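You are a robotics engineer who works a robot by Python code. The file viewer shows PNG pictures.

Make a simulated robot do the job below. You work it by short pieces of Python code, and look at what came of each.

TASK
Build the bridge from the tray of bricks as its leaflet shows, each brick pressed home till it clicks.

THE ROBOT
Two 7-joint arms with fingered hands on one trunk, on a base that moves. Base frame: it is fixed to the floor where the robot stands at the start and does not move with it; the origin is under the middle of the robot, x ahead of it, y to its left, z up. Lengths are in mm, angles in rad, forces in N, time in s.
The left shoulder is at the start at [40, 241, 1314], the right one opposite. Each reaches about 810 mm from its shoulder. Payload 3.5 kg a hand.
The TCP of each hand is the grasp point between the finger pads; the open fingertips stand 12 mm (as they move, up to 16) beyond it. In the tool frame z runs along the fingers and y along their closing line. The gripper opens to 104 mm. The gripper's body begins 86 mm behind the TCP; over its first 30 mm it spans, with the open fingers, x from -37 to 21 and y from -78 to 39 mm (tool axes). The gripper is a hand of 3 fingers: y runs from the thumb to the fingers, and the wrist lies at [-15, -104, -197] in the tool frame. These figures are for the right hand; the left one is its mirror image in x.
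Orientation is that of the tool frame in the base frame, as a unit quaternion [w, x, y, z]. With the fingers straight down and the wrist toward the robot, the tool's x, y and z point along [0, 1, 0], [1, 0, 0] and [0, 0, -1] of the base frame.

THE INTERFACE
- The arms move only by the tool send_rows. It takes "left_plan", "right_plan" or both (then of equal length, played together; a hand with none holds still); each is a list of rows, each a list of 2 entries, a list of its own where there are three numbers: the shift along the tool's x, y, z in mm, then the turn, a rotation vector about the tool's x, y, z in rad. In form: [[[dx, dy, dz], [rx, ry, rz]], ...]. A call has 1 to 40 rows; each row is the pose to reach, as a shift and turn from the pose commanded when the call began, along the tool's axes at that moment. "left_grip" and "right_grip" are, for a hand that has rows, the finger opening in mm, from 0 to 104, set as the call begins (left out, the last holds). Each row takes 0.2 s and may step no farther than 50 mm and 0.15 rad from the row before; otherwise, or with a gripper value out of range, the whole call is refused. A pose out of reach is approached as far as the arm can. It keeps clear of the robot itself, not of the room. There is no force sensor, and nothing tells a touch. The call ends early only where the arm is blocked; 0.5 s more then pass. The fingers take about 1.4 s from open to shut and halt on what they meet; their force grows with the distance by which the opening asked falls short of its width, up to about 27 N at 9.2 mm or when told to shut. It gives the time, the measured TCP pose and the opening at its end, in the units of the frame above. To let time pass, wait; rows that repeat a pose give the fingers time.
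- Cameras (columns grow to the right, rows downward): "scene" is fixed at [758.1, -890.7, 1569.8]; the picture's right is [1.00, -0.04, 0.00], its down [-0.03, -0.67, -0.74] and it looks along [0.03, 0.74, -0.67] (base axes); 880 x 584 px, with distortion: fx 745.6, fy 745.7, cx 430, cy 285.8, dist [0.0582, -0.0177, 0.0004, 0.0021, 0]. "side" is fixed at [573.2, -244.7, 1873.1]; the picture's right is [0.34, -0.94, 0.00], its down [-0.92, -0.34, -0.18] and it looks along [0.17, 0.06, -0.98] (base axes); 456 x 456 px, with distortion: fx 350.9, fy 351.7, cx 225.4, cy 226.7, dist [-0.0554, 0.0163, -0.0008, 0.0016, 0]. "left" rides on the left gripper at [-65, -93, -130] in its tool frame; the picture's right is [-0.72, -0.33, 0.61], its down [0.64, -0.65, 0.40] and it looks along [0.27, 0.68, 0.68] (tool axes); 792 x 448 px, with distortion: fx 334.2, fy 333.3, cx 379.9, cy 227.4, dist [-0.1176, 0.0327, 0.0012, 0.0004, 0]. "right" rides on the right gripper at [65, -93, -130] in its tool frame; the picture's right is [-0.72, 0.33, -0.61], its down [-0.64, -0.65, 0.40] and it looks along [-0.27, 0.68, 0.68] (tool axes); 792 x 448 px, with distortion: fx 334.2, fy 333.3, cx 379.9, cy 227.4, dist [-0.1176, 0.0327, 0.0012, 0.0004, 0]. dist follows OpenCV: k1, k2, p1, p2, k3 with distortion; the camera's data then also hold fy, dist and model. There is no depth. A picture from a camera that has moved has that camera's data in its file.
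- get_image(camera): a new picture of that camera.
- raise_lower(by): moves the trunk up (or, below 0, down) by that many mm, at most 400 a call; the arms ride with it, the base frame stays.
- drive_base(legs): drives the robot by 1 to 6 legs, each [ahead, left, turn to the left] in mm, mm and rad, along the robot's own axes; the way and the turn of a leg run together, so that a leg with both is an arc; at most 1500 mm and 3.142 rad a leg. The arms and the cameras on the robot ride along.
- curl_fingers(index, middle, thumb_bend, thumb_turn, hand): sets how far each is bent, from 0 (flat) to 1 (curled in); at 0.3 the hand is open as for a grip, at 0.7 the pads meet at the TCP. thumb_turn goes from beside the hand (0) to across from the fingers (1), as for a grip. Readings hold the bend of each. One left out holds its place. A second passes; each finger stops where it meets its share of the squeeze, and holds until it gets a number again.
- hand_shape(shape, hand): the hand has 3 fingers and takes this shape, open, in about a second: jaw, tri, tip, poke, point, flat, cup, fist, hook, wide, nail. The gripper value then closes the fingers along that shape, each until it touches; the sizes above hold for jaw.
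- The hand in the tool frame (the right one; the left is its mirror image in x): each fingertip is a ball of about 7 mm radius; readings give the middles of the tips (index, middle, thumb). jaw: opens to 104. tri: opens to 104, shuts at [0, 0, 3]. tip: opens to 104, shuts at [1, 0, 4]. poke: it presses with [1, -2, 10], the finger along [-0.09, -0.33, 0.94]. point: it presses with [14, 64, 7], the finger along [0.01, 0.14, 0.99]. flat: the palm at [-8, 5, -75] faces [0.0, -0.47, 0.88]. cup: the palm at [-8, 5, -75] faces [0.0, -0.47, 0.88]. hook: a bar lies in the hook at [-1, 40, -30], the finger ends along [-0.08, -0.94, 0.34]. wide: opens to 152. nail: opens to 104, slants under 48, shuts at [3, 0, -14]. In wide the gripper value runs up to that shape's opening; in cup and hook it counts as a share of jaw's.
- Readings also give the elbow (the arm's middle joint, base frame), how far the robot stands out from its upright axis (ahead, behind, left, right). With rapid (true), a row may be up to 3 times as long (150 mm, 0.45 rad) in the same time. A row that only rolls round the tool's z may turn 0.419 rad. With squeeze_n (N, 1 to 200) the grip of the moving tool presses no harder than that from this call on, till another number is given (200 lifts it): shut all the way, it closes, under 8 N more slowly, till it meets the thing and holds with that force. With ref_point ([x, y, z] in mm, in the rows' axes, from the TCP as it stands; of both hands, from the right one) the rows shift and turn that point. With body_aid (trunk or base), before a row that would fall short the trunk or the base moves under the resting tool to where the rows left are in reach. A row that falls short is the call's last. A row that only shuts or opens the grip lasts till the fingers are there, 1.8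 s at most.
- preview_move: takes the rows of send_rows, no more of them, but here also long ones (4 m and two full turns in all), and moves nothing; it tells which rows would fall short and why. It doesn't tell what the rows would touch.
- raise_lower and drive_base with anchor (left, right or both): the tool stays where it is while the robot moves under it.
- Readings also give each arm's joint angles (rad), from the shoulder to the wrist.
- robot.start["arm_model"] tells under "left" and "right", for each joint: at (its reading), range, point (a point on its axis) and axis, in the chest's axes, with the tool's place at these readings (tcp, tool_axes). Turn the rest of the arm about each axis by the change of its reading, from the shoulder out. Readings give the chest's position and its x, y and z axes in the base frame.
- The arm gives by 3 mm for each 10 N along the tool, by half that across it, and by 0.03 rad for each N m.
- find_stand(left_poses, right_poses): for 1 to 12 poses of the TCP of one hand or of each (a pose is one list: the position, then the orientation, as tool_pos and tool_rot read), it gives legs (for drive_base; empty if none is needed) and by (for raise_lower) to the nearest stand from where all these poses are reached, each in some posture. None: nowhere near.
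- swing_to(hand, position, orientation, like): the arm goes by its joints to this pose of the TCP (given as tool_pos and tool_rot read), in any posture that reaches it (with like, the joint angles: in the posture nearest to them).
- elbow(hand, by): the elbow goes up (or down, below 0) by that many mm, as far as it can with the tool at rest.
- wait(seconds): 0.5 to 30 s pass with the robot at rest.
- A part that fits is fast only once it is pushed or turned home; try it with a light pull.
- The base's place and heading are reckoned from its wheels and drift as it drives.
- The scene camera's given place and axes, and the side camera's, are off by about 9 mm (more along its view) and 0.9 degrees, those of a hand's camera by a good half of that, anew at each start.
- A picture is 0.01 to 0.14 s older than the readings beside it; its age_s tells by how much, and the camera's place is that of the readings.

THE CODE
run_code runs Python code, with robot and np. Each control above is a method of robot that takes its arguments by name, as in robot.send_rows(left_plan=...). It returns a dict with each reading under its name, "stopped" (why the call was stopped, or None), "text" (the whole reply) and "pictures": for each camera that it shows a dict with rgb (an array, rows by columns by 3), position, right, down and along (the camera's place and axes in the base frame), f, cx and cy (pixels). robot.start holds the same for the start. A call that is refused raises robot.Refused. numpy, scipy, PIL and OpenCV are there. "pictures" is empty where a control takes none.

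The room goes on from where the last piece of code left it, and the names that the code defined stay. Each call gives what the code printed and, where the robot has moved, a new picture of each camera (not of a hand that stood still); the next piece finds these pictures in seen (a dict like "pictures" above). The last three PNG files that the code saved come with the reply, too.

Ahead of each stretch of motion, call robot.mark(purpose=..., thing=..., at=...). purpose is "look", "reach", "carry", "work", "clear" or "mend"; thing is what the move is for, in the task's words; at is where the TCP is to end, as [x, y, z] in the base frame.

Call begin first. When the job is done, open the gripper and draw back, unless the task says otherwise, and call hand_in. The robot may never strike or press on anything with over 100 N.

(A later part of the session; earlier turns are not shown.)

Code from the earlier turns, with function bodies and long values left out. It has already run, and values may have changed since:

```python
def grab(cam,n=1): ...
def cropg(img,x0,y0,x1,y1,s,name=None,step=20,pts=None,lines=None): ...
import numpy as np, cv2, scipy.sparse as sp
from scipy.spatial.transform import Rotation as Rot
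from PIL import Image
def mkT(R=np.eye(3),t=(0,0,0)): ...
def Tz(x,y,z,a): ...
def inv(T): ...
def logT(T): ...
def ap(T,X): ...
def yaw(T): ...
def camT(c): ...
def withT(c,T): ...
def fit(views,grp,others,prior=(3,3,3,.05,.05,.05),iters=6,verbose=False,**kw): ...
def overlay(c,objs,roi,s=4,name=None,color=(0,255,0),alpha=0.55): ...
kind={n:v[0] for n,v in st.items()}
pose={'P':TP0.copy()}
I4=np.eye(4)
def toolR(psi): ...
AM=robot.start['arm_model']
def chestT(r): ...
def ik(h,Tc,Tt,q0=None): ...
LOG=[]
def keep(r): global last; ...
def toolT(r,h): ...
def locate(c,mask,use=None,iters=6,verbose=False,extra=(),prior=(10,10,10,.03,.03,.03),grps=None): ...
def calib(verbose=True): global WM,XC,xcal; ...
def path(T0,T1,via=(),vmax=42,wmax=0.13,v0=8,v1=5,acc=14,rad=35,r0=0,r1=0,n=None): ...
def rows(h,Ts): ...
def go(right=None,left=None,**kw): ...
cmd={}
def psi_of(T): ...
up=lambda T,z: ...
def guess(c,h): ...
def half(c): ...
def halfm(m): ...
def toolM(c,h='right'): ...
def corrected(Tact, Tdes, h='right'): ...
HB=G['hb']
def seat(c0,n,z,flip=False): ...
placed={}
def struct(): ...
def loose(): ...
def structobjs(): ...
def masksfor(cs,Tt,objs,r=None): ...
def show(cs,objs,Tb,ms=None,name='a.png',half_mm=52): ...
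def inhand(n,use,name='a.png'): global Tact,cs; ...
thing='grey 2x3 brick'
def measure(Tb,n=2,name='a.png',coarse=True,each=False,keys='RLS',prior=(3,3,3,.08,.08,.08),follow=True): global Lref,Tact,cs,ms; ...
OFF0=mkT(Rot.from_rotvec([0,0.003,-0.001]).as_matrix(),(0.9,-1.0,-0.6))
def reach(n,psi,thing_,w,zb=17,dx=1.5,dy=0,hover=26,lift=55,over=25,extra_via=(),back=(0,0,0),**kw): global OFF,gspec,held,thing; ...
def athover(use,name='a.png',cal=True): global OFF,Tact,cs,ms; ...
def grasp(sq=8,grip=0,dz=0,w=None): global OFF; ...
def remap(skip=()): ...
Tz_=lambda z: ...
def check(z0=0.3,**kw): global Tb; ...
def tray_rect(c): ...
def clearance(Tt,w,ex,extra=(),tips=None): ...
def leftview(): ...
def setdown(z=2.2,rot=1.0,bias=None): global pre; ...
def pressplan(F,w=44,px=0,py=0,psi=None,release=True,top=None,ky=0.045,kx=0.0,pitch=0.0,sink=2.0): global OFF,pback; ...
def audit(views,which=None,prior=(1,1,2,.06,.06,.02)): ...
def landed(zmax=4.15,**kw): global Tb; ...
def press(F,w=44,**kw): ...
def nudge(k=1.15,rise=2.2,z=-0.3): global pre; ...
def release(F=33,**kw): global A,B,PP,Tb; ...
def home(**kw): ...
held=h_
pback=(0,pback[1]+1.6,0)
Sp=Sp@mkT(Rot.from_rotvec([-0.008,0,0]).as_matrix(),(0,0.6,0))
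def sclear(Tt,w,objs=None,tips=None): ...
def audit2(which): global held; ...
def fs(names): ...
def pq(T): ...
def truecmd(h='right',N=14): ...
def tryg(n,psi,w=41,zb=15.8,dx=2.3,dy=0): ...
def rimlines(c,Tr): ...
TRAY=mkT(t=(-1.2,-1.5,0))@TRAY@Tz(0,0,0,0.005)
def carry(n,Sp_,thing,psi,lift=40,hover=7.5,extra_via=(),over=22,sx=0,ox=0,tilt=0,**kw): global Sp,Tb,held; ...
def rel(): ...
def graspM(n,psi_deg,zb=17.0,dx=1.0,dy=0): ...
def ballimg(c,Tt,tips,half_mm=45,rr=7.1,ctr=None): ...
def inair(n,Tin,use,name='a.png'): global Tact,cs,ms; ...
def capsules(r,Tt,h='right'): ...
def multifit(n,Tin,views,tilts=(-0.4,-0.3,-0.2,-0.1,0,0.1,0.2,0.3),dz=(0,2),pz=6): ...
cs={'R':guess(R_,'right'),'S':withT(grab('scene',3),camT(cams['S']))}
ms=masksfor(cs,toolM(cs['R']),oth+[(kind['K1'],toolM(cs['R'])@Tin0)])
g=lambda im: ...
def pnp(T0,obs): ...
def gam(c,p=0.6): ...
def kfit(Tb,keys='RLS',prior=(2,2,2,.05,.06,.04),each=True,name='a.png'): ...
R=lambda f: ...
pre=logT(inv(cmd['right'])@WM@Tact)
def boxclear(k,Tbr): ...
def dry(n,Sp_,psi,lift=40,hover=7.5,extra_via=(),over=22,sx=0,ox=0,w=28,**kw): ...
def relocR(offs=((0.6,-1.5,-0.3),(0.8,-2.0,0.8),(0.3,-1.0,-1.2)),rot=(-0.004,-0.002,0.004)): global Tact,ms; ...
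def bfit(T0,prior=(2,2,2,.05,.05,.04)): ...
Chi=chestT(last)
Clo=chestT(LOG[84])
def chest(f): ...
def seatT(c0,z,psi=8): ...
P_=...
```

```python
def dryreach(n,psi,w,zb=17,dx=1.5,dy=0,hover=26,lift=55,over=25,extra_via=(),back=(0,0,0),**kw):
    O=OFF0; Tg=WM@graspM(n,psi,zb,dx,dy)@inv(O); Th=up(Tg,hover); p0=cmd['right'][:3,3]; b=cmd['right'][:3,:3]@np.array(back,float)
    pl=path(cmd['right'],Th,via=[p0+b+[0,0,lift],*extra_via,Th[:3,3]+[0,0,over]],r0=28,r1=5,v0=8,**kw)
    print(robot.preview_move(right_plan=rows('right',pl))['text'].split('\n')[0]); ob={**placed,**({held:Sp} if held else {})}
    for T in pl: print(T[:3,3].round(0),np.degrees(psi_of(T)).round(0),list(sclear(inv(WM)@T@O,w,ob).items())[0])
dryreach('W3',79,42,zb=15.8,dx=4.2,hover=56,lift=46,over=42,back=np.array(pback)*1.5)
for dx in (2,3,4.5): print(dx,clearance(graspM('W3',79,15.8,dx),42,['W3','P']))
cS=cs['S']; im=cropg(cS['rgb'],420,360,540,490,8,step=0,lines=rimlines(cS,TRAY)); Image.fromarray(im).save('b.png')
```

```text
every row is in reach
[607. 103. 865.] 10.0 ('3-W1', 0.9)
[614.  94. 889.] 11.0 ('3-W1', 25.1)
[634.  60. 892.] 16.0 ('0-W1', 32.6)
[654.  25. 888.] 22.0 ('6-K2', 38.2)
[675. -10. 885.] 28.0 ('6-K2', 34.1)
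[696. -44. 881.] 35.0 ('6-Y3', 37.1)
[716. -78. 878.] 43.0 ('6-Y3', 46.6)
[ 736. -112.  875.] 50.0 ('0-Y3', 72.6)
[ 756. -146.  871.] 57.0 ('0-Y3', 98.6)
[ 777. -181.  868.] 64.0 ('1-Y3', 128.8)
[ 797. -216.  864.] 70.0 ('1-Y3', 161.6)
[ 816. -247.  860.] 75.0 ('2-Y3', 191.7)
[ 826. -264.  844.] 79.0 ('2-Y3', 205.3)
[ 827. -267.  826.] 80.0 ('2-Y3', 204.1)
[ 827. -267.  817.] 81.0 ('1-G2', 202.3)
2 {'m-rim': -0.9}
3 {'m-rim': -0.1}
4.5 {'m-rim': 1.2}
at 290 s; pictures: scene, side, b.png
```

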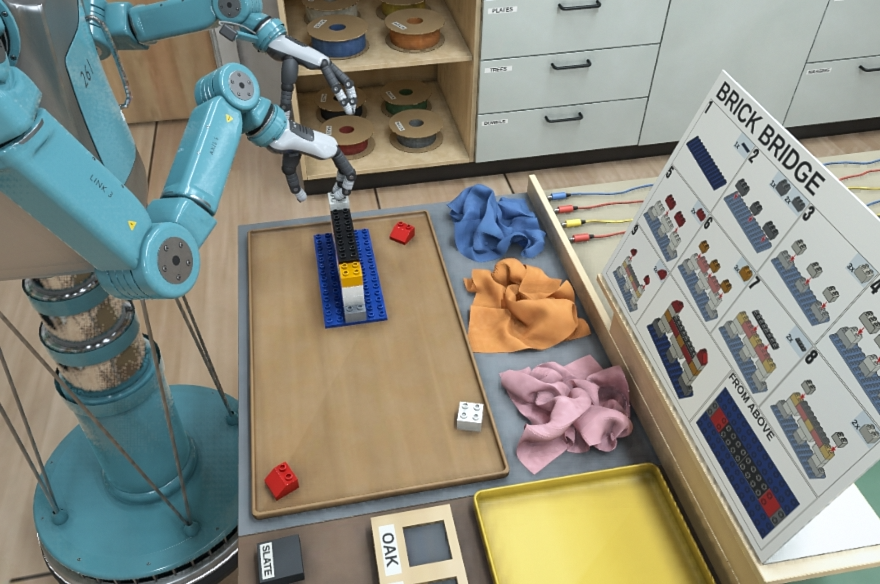

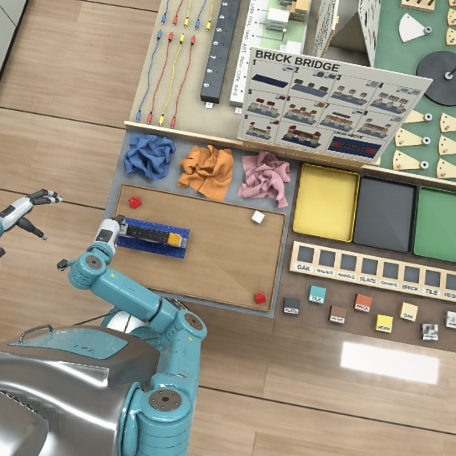

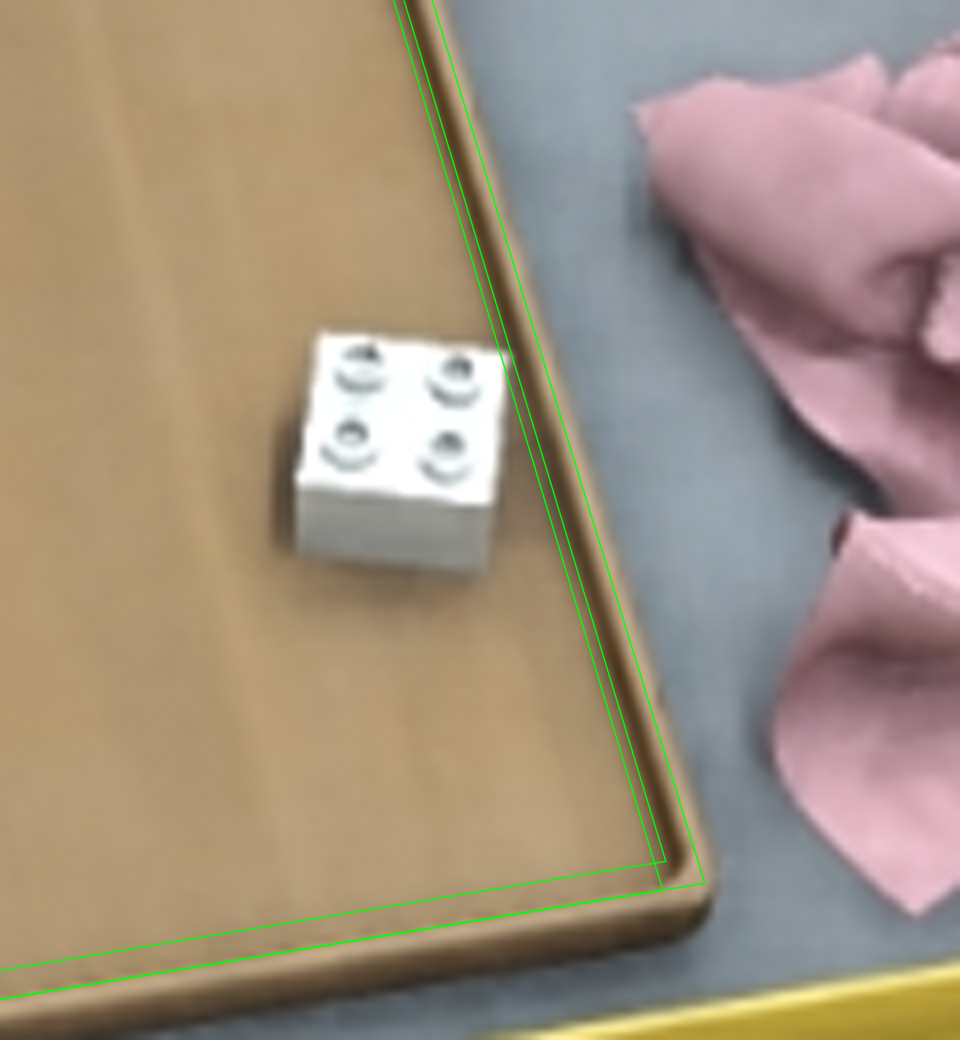

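```python
r=reach('W3',79,'white 2x2 brick',42,zb=15.8,dx=3.8,dy=-1,hover=56,lift=46,over=42,back=np.array(pback)*1.5)
if r:
    b4={h:toolT(last,h) for h in cmd}
    keep(robot.raise_lower(by=-30)); print(last['stopped'],last['chest position'])
    for h in cmd:
        cmd[h]=up(cmd[h],-30); print(h,logT(inv(up(b4[h],-30))@toolT(last,h)).round(3),logT(inv(cmd[h])@toolT(last,h)).round(3))
    Tt=truecmd('right')
    athover(['W3','S2','S1'])
```

```text
15 every row is in reach
right t 294.2 stop None pos [825.8, -266.5, 817.4] read-cmd(tool) [ 1.7  0.9 -0. ] [ 0.003  0.002 -0.   ] grip 42.6 tips [[6.6, 28.4, 4.0], [-10.9, 28.6, 4.3], [0.7, -29.2, 2.5]] q [0.899, 0.667, -0.611, 0.654, 1.567, -1.292, -1.58]
None [261.5, 6.4, 1221.2]
right [ 0.958 -0.965 -0.1   -0.    -0.002  0.   ] [ 2.649 -0.101 -0.127  0.003  0.    -0.   ]
left [-0.821  0.026 -0.476 -0.001 -0.001  0.   ] [-0.941 -0.499 -0.273  0.001 -0.001  0.003]
right 10 true-mine (tool) [ 1.54 -0.09 -0.16] [-0.0009  0.0008  0.0011] rms 0.42
plate moved [0.45 0.15] 0.0001 0.31
{}
{'W3': ([-0.0, -0.0], np.float64(0.0), [0.46, 0.3]), 'S2': ([-0.0, 0.0], np.float64(0.0), [0.16]), 'S1': ([-0.0, -0.0], np.float64(0.001), [0.49, 0.22])}
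actual-cmd [-0.217 -0.5   -1.207  0.009  0.017  0.002]
at 295 s; pictures: scene, right, left, side, a.png
```

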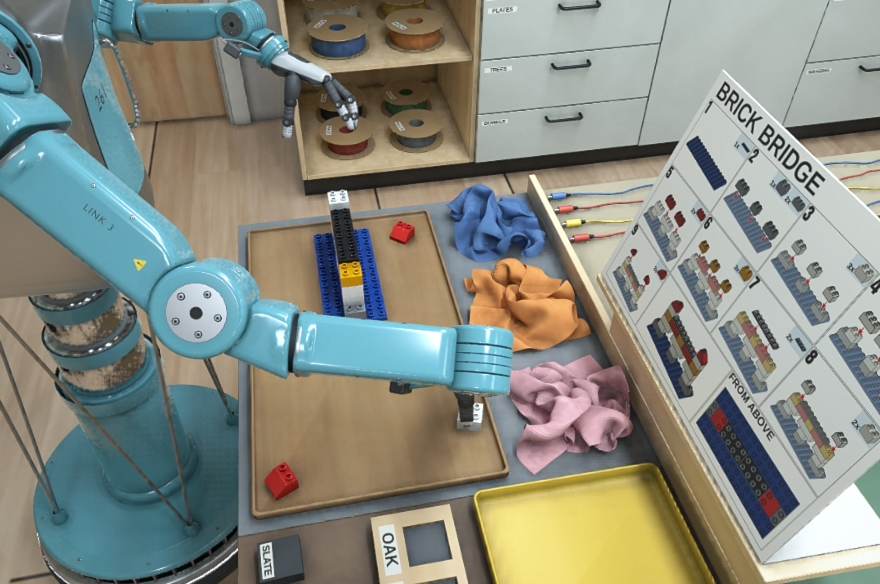

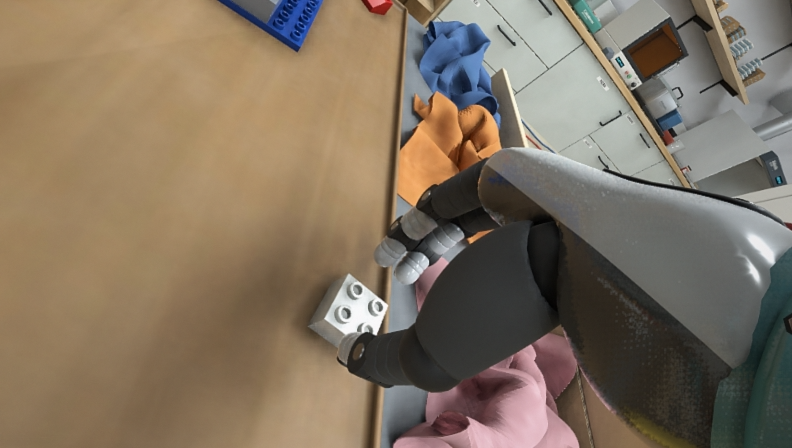

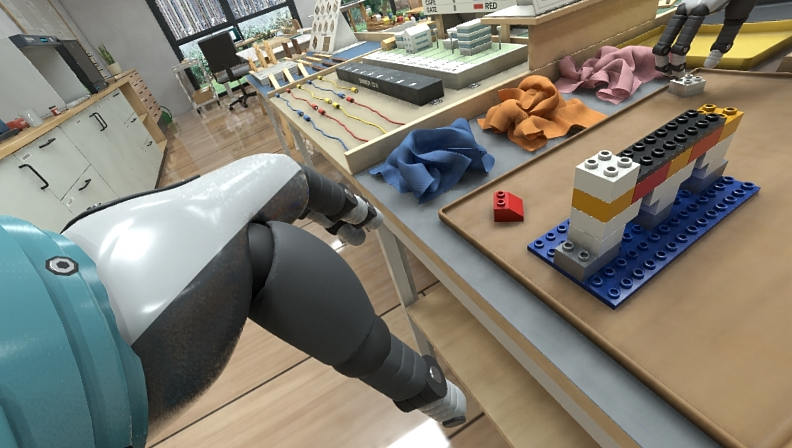

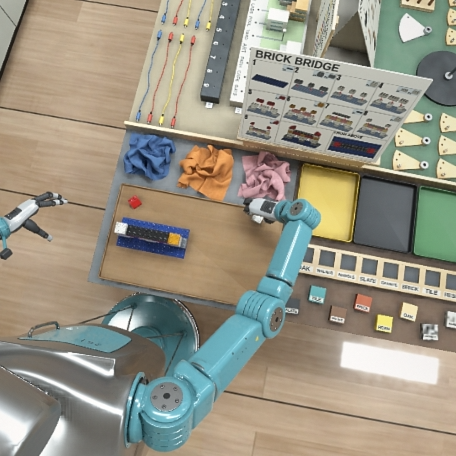

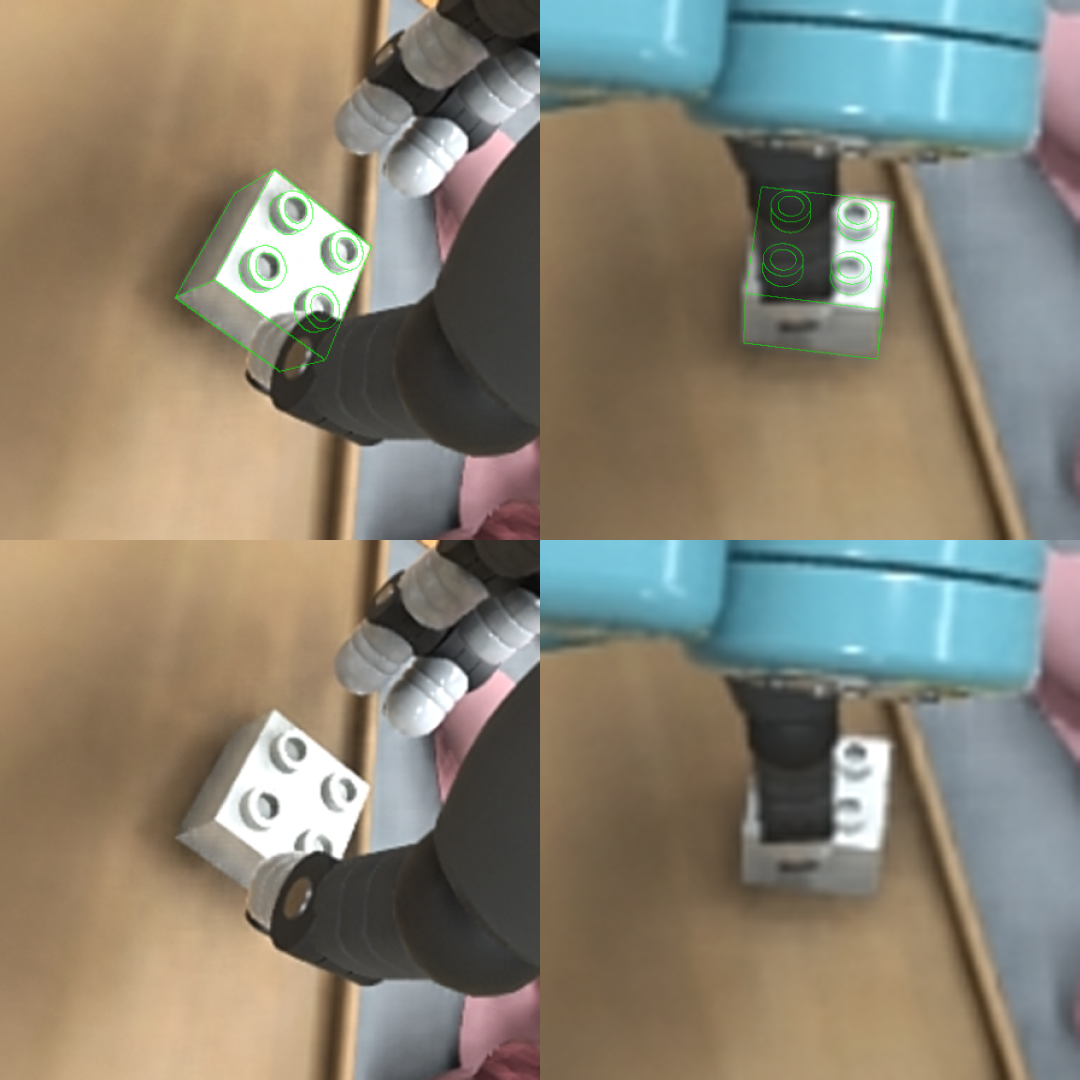

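```python
cmd['right']=Tt.copy()
R_=grab('right',2); c=guess(R_,'right'); m=ms['R']
print('guess',logT(inv(cmd['right'])@WM@toolM(c)).round(3))
for use,pr in ((['W3'],(2,2,1.5,.001,.001,.002)),(['W3','P'],(2,2,2,.002,.002,.002)),(['W3','P','S1'],(2,2,2,.003,.003,.003))):
    c2,_=locate(half(c),halfm(m),use=use,extra=structobjs()[1:],iters=8,prior=pr); c2,_=locate(withT(c,camT(c2)),m,use=use,extra=structobjs()[1:],iters=8,prior=pr)
    print(use,logT(inv(cmd['right'])@WM@toolM(c2)).round(3),(inv(toolM(c2))@pose['W3'])[:3,3].round(2))
    if use==['W3','P']: cbest=c2
a=overlay(cbest,structobjs()+loose(),(200,0,480,448),3); b=cropg(cbest['rgb'],200,0,480,448,3,step=0,lines=rimlines(cbest,TRAY))
Image.fromarray(np.hstack([a,b])).save('a.png')
```

```text
guess [-1.571  0.371 -0.877  0.004  0.     0.   ]
['W3'] [-1.686 -0.153 -0.401  0.004  0.003  0.001] [-2.66  0.22 41.76]
['W3', 'P'] [-1.674 -0.188 -0.406  0.002  0.002 -0.003] [-2.65  0.17 41.77]
['W3', 'P', 'S1'] [-1.585 -0.301 -0.642  0.004  0.003 -0.002] [-2.76  0.35 42.  ]
at 295 s; pictures: a.png
```

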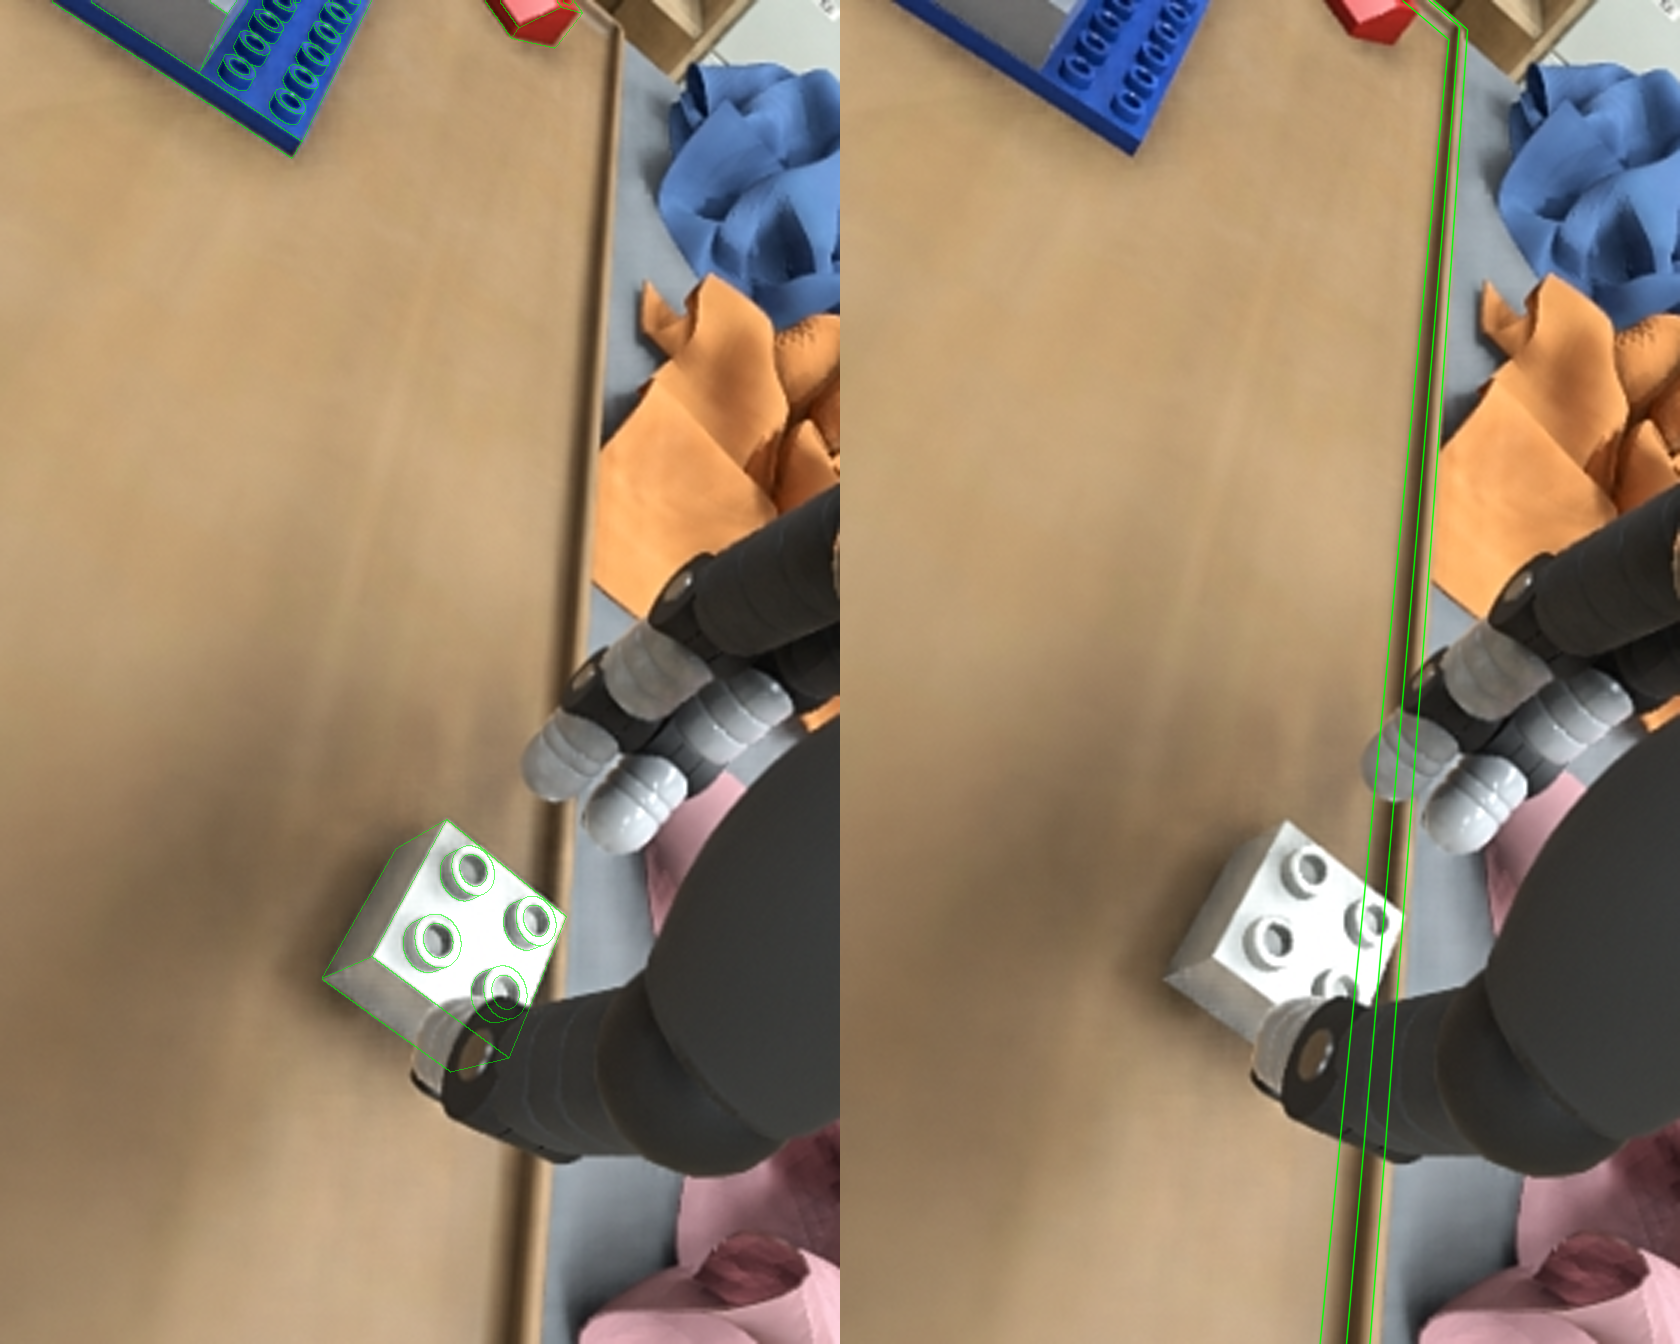

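```python
cs['R']=cbest; Tact=toolM(cbest); OFF=inv(cmd['right'])@WM@Tact
r=grasp(sq=200,grip=24)
Tb,Tin=inhand('W3',['P'])
```

```text
right t 296.3 stop None pos [826.9, -267.4, 761.4] read-cmd(tool) [-1.9  1.1 -0.4] [-0.003  0.005  0.001] grip 42.6 tips [[6.6, 28.4, 4.0], [-10.9, 28.6, 4.3], [0.7, -29.2, 2.5]] q [0.857, 0.557, -0.271, 0.572, 1.276, -1.349, -1.665]
right t 297.7 stop None pos [826.8, -267.6, 761.3] read-cmd(tool) [-1.8  0.9 -0.3] [-0.001  0.005  0.003] grip 28.6 tips [[5.9, 20.1, 2.9], [-11.6, 20.1, 4.5], [0.9, -20.2, 2.7]] q [0.857, 0.557, -0.271, 0.572, 1.274, -1.349, -1.665]
actual-cmd [-2.582 -3.443 -1.621  0.001  0.003  0.001] brick moved [-5.029 -0.158  3.901 -0.026  0.035 -0.041]
brick in tool [-2.76 -0.75 12.52] up [ 0.025  0.035 -0.999] yaw 0.04 [0.87, 0.14]
at 298 s; pictures: scene, right, side, a.png
```

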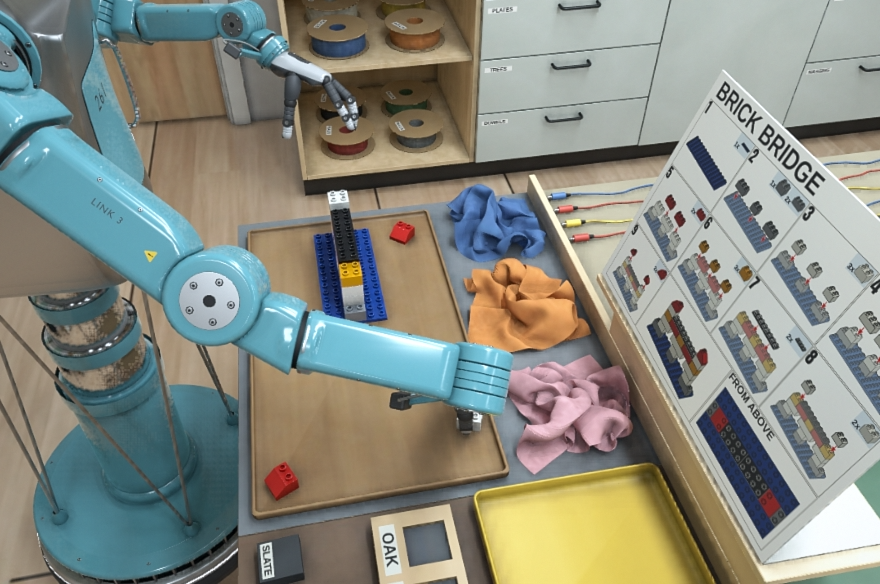

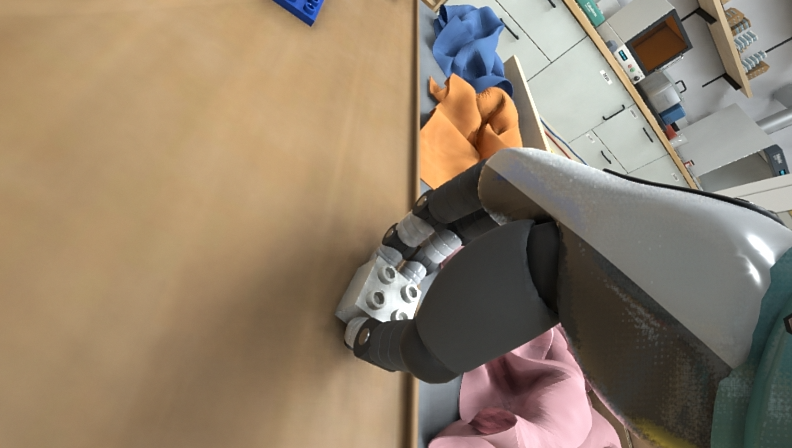

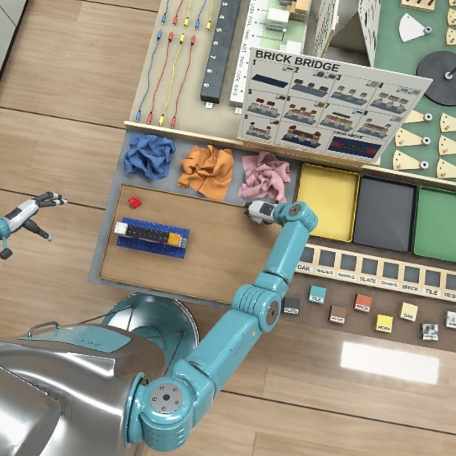

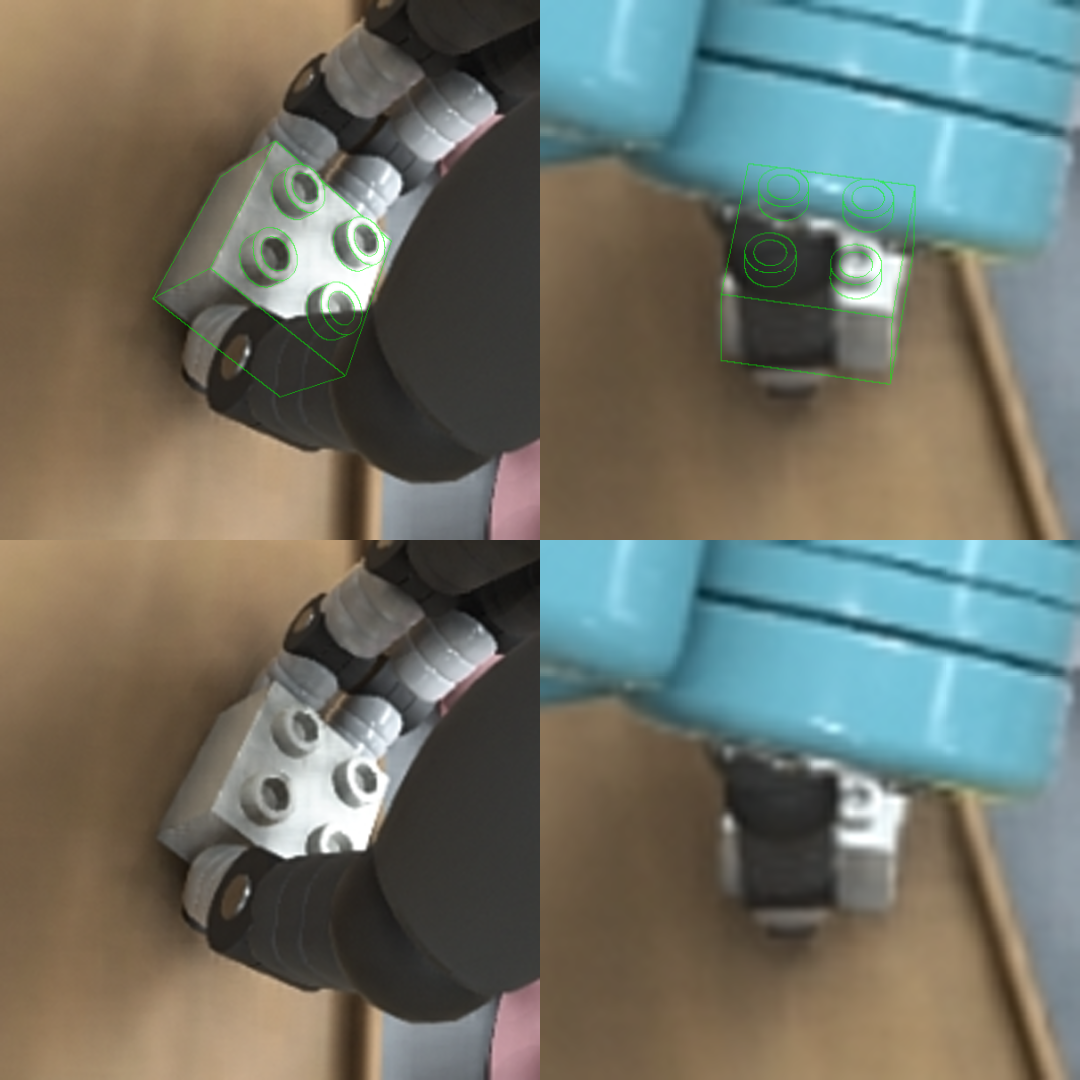

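```python
R_=grab('right',3); c=guess(R_,'right'); Tt_=toolM(c); print('guess',logT(inv(cmd['right'])@WM@Tt_).round(3),'W3 in tool by guess',(inv(Tt_)@pose['W3'])[:3,3].round(2))
oth=structobjs()+[(kind[m],pose[m]) for m in pose if m not in ('P','W3')]; out=[]
Rb=(inv(Tt_)@pose['W3'])[:3,:3]
for x in (-4,-2.5,-1):
  for z in (14,15.8):
    T0=Tt_@mkT(Rb,(x,0,z)); m=masksfor({'R':c},Tt_,oth+[(kind['W3'],T0)])['R']
    T,Ls,C=fit([(c,m)],(T0,[(kind['W3'],I4)]),oth,prior=(1.5,0.7,1.5,.04,.04,.04),iters=10); Ti=inv(Tt_)@T
    out.append((Ls[0]['cost'],T)); print(x,z,Ti[:3,3].round(2),Ti[:3,2].round(3),round(((yaw(Ti)+np.pi/4)%(np.pi/2))-np.pi/4,3),round(Ls[0]['cost'],2))
T=min(out,key=lambda o:o[0])[1]; show({'R':c},oth+[(kind['W3'],T)],T,None,'a.png',half_mm=40)
```

```text
guess [-0.991 -0.832  1.598  0.001  0.006  0.001] W3 in tool by guess [-4.21  1.66 13.18]
-4 14 [-3.22  0.18 12.8 ] [ 0.041  0.016 -0.999] 0.023 0.77
-4 15.8 [-3.44  0.67 12.92] [ 0.05   0.006 -0.999] 0.01 0.7
-2.5 14 [-3.03 -0.11 12.52] [ 0.038  0.018 -0.999] 0.025 0.76
-2.5 15.8 [-4.53  0.85 16.86] [ 0.038  0.033 -0.999] 0.024 1.03
-1 14 [-2.78 -0.37 12.22] [ 0.034  0.019 -0.999] 0.026 0.76
-1 15.8 [-1.74 -2.18 16.6 ] [-0.007  0.052 -0.999] 0.058 1.06
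at 298 s; pictures: a.png
```

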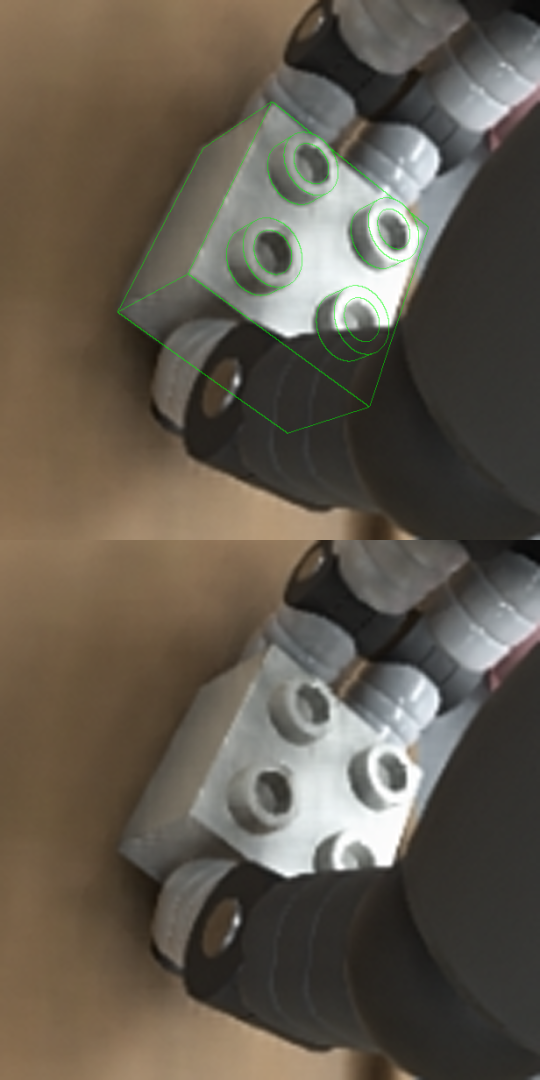

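```python
Tin=inv(Tt_)@T; Tin[:3,3]+=[-0.2,0,0.3]
OFF=mkT(OFF0[:3,:3],(0.7,-1.6,0.2))
sW3=seat(1,2,4*HB)@Tz(0,-0.6,0,0)
dry('W3',sW3,8,lift=70,hover=9.5,over=26,sx=-3,ox=-6,v1=3,r1=14)
```

```text
psi 10.2 every row is in reach
[ 825. -268.  775.] 80.0 brick 99 hand 194.9
[ 825. -268.  802.] 77.0 brick 99 hand 201.8
[ 815. -255.  831.] 70.0 brick 99 hand 195.7
[ 797. -232.  839.] 63.0 brick 99 hand 172.2
[ 780. -210.  844.] 56.0 brick 99 hand 150.9
[ 764. -189.  849.] 49.0 brick 99 hand 130.1
[ 749. -169.  853.] 42.0 brick 99 hand 109.5
[ 733. -148.  858.] 35.0 brick 86.7 hand 87.6
[ 716. -127.  863.] 28.0 brick 61.6 hand 65.5
[ 698. -103.  868.] 21.0 brick 38.5 hand 44.5
[680. -79. 873.] 15.0 brick 26.7 hand 31.2
[666. -60. 870.] 11.0 brick 22.7 hand 25.1
[663. -53. 858.] 10.0 brick 9.2 hand 11.3
[663. -52. 852.] 10.0 brick 4.3 hand 6.1
at 298 s; pictures: scene, side
```

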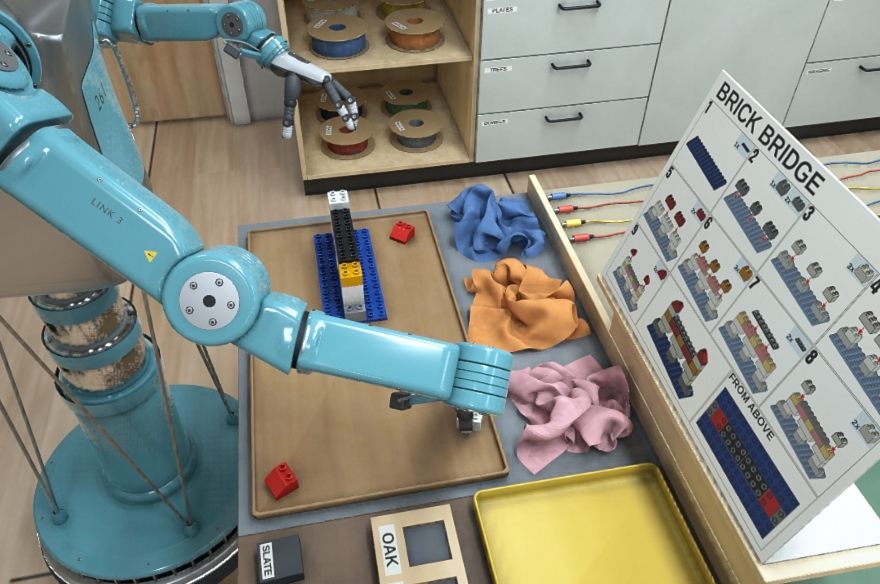

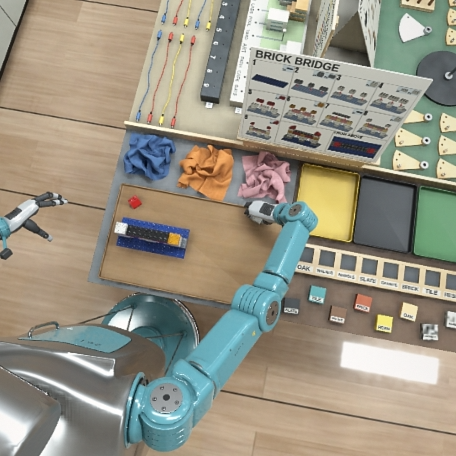

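```python
r=carry('W3',sW3,thing,8,lift=70,hover=9.5,over=26,sx=-3,ox=-6,v1=3,r1=14)
if r: Tb=measure(Tb,each=True); rel()
```

```text
psi 10.2 rows 14 every row is in reach
right t 301.1 stop None pos [662.3, -53.0, 851.5] read-cmd(tool) [-1.  -0.4  0.9] [-0.002 -0.    -0.   ] grip 27.4 tips [[5.4, 19.8, 4.1], [-11.6, 20.1, 4.5], [0.1, -21.8, 3.0]] q [0.143, 0.216, -0.424, 2.21, -0.079, -1.55, 0.534]
plate moved [-0.12 -0.09] -0.0011 cost 0.31
actual-cmd (tool) [-0.69 -0.64  1.94] [-0.0042 -0.0014 -0.0029]
brick vs seat [ 0.14 -3.62  7.11] [ 0.019 -0.    -0.006] sd [0.08 0.08 0.06] cost [0.63, 0.9, 0.59]
brick in tool [-3.04 -0.23 13.84] up [ 0.027  0.01  -1.   ] yaw 0.019
   R [-0.548 -3.404  7.758  0.017  0.008 -0.01 ]
   L [ 0.495 -4.035  6.93   0.021 -0.005  0.002]
   S [ 0.355 -3.619  7.418  0.032  0.002 -0.   ]
plate axes: [-3.62 -0.14  7.11] [-0.    -0.019 -0.006]
at 301 s; pictures: scene, right, side, a.png
```

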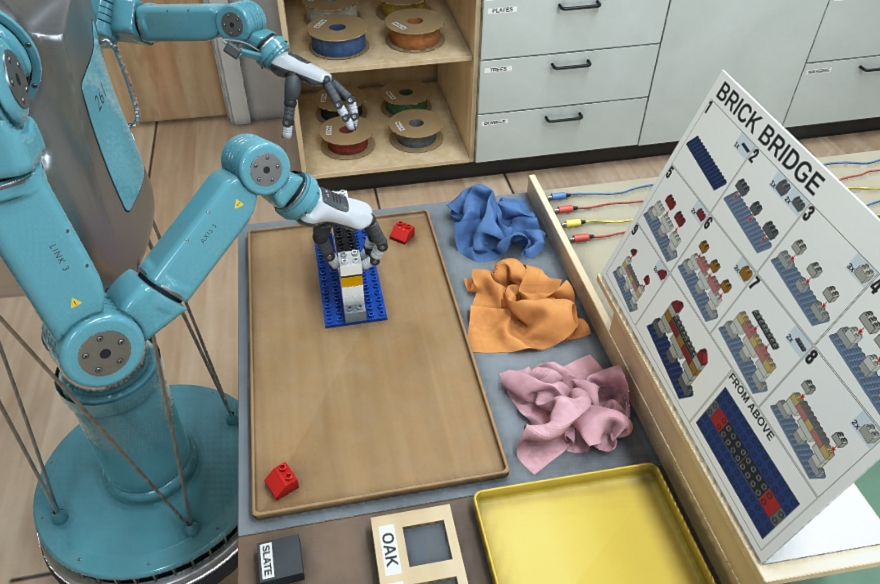

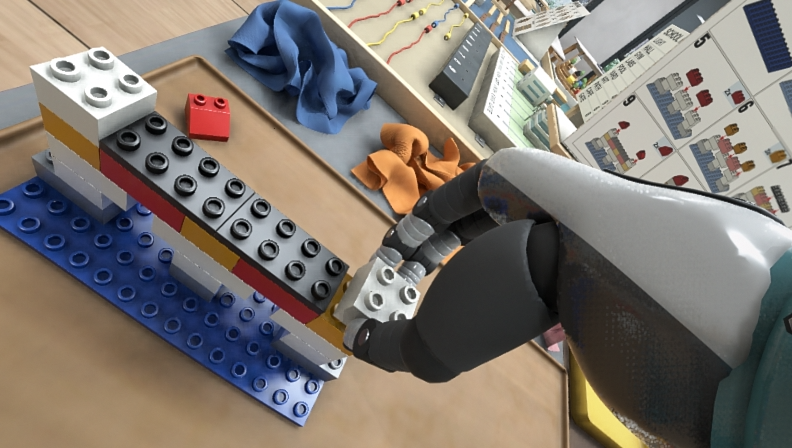

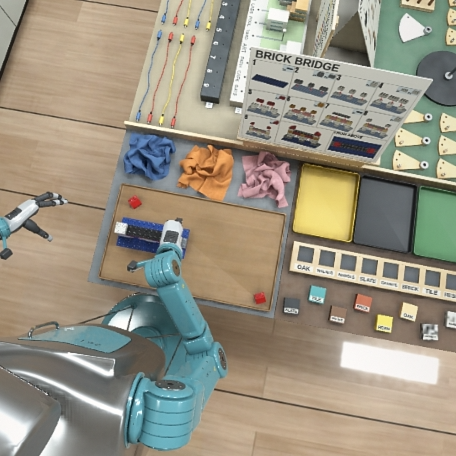

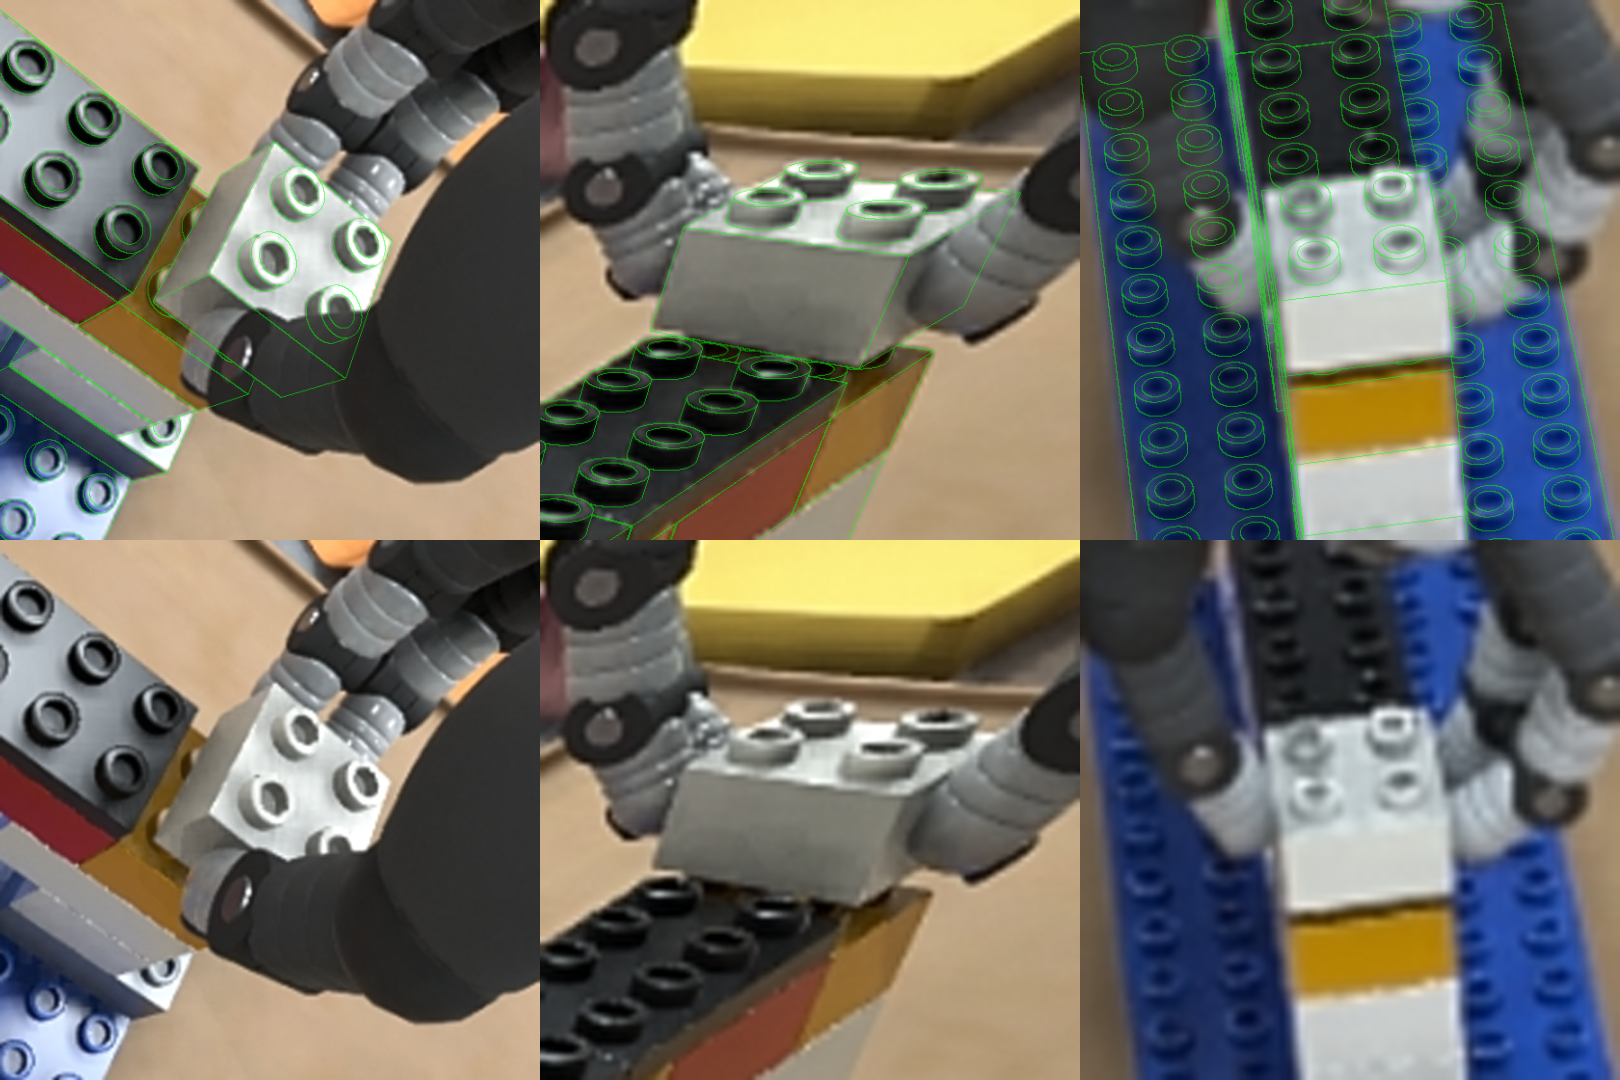

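```python
def setdown2(steps,by=0.0,rot=1.0):
    global pre
    S=pose['P']@Sp; Ti=inv(Tact)@Tb; ex=pose['P'][:3,0]; pre=logT(inv(cmd['right'])@WM@Tact); d=logT(inv(S)@Tb)
    E=mkT(Rot.from_rotvec(d[3:]*[1-rot,1-rot,0]).as_matrix())
    return go([corrected(Tact,mkT(S[:3,:3],S[:3,3]+[0,0,z]+ex*x)@E@inv(Ti))@mkT(t=(0,-by,0)) for x,z in steps])
r=setdown2(((-1.3,5.3),(-0.1,4.4),(0,2.3),(0,-0.4)),by=-0.15)
ok=landed(); rel(); print(ok)
```

```text
right t 302.1 stop None pos [662.9, -48.5, 848.6] read-cmd(tool) [-0.4  0.9 -3.7] [-0.001  0.002  0.002] grip 27.7 tips [[5.4, 19.8, 4.1], [-11.6, 20.1, 4.5], [0.2, -20.8, 3.4]] q [0.15, 0.206, -0.445, 2.19, -0.103, -1.548, 0.534]
plate moved [-0.25 -0.02] 0.0 cost 0.31
actual-cmd (tool) [-0.47 -0.12 -2.3 ] [-0.0039  0.0007  0.0048]
brick vs seat [0.59 0.01 4.26] [-0.017  0.013 -0.005] sd [0.08 0.08 0.05] cost [0.59, 0.81, 0.52]
brick in tool [-3.38 -0.22 13.44] up [ 0.046  0.022 -0.999] yaw 0.017
drift [ 0.22   0.522 -4.247  0.     0.002  0.008]
plate axes: [ 0.01 -0.59  4.26] [ 0.013  0.017 -0.005]
False
at 302 s; pictures: scene, right, side, a.png
```

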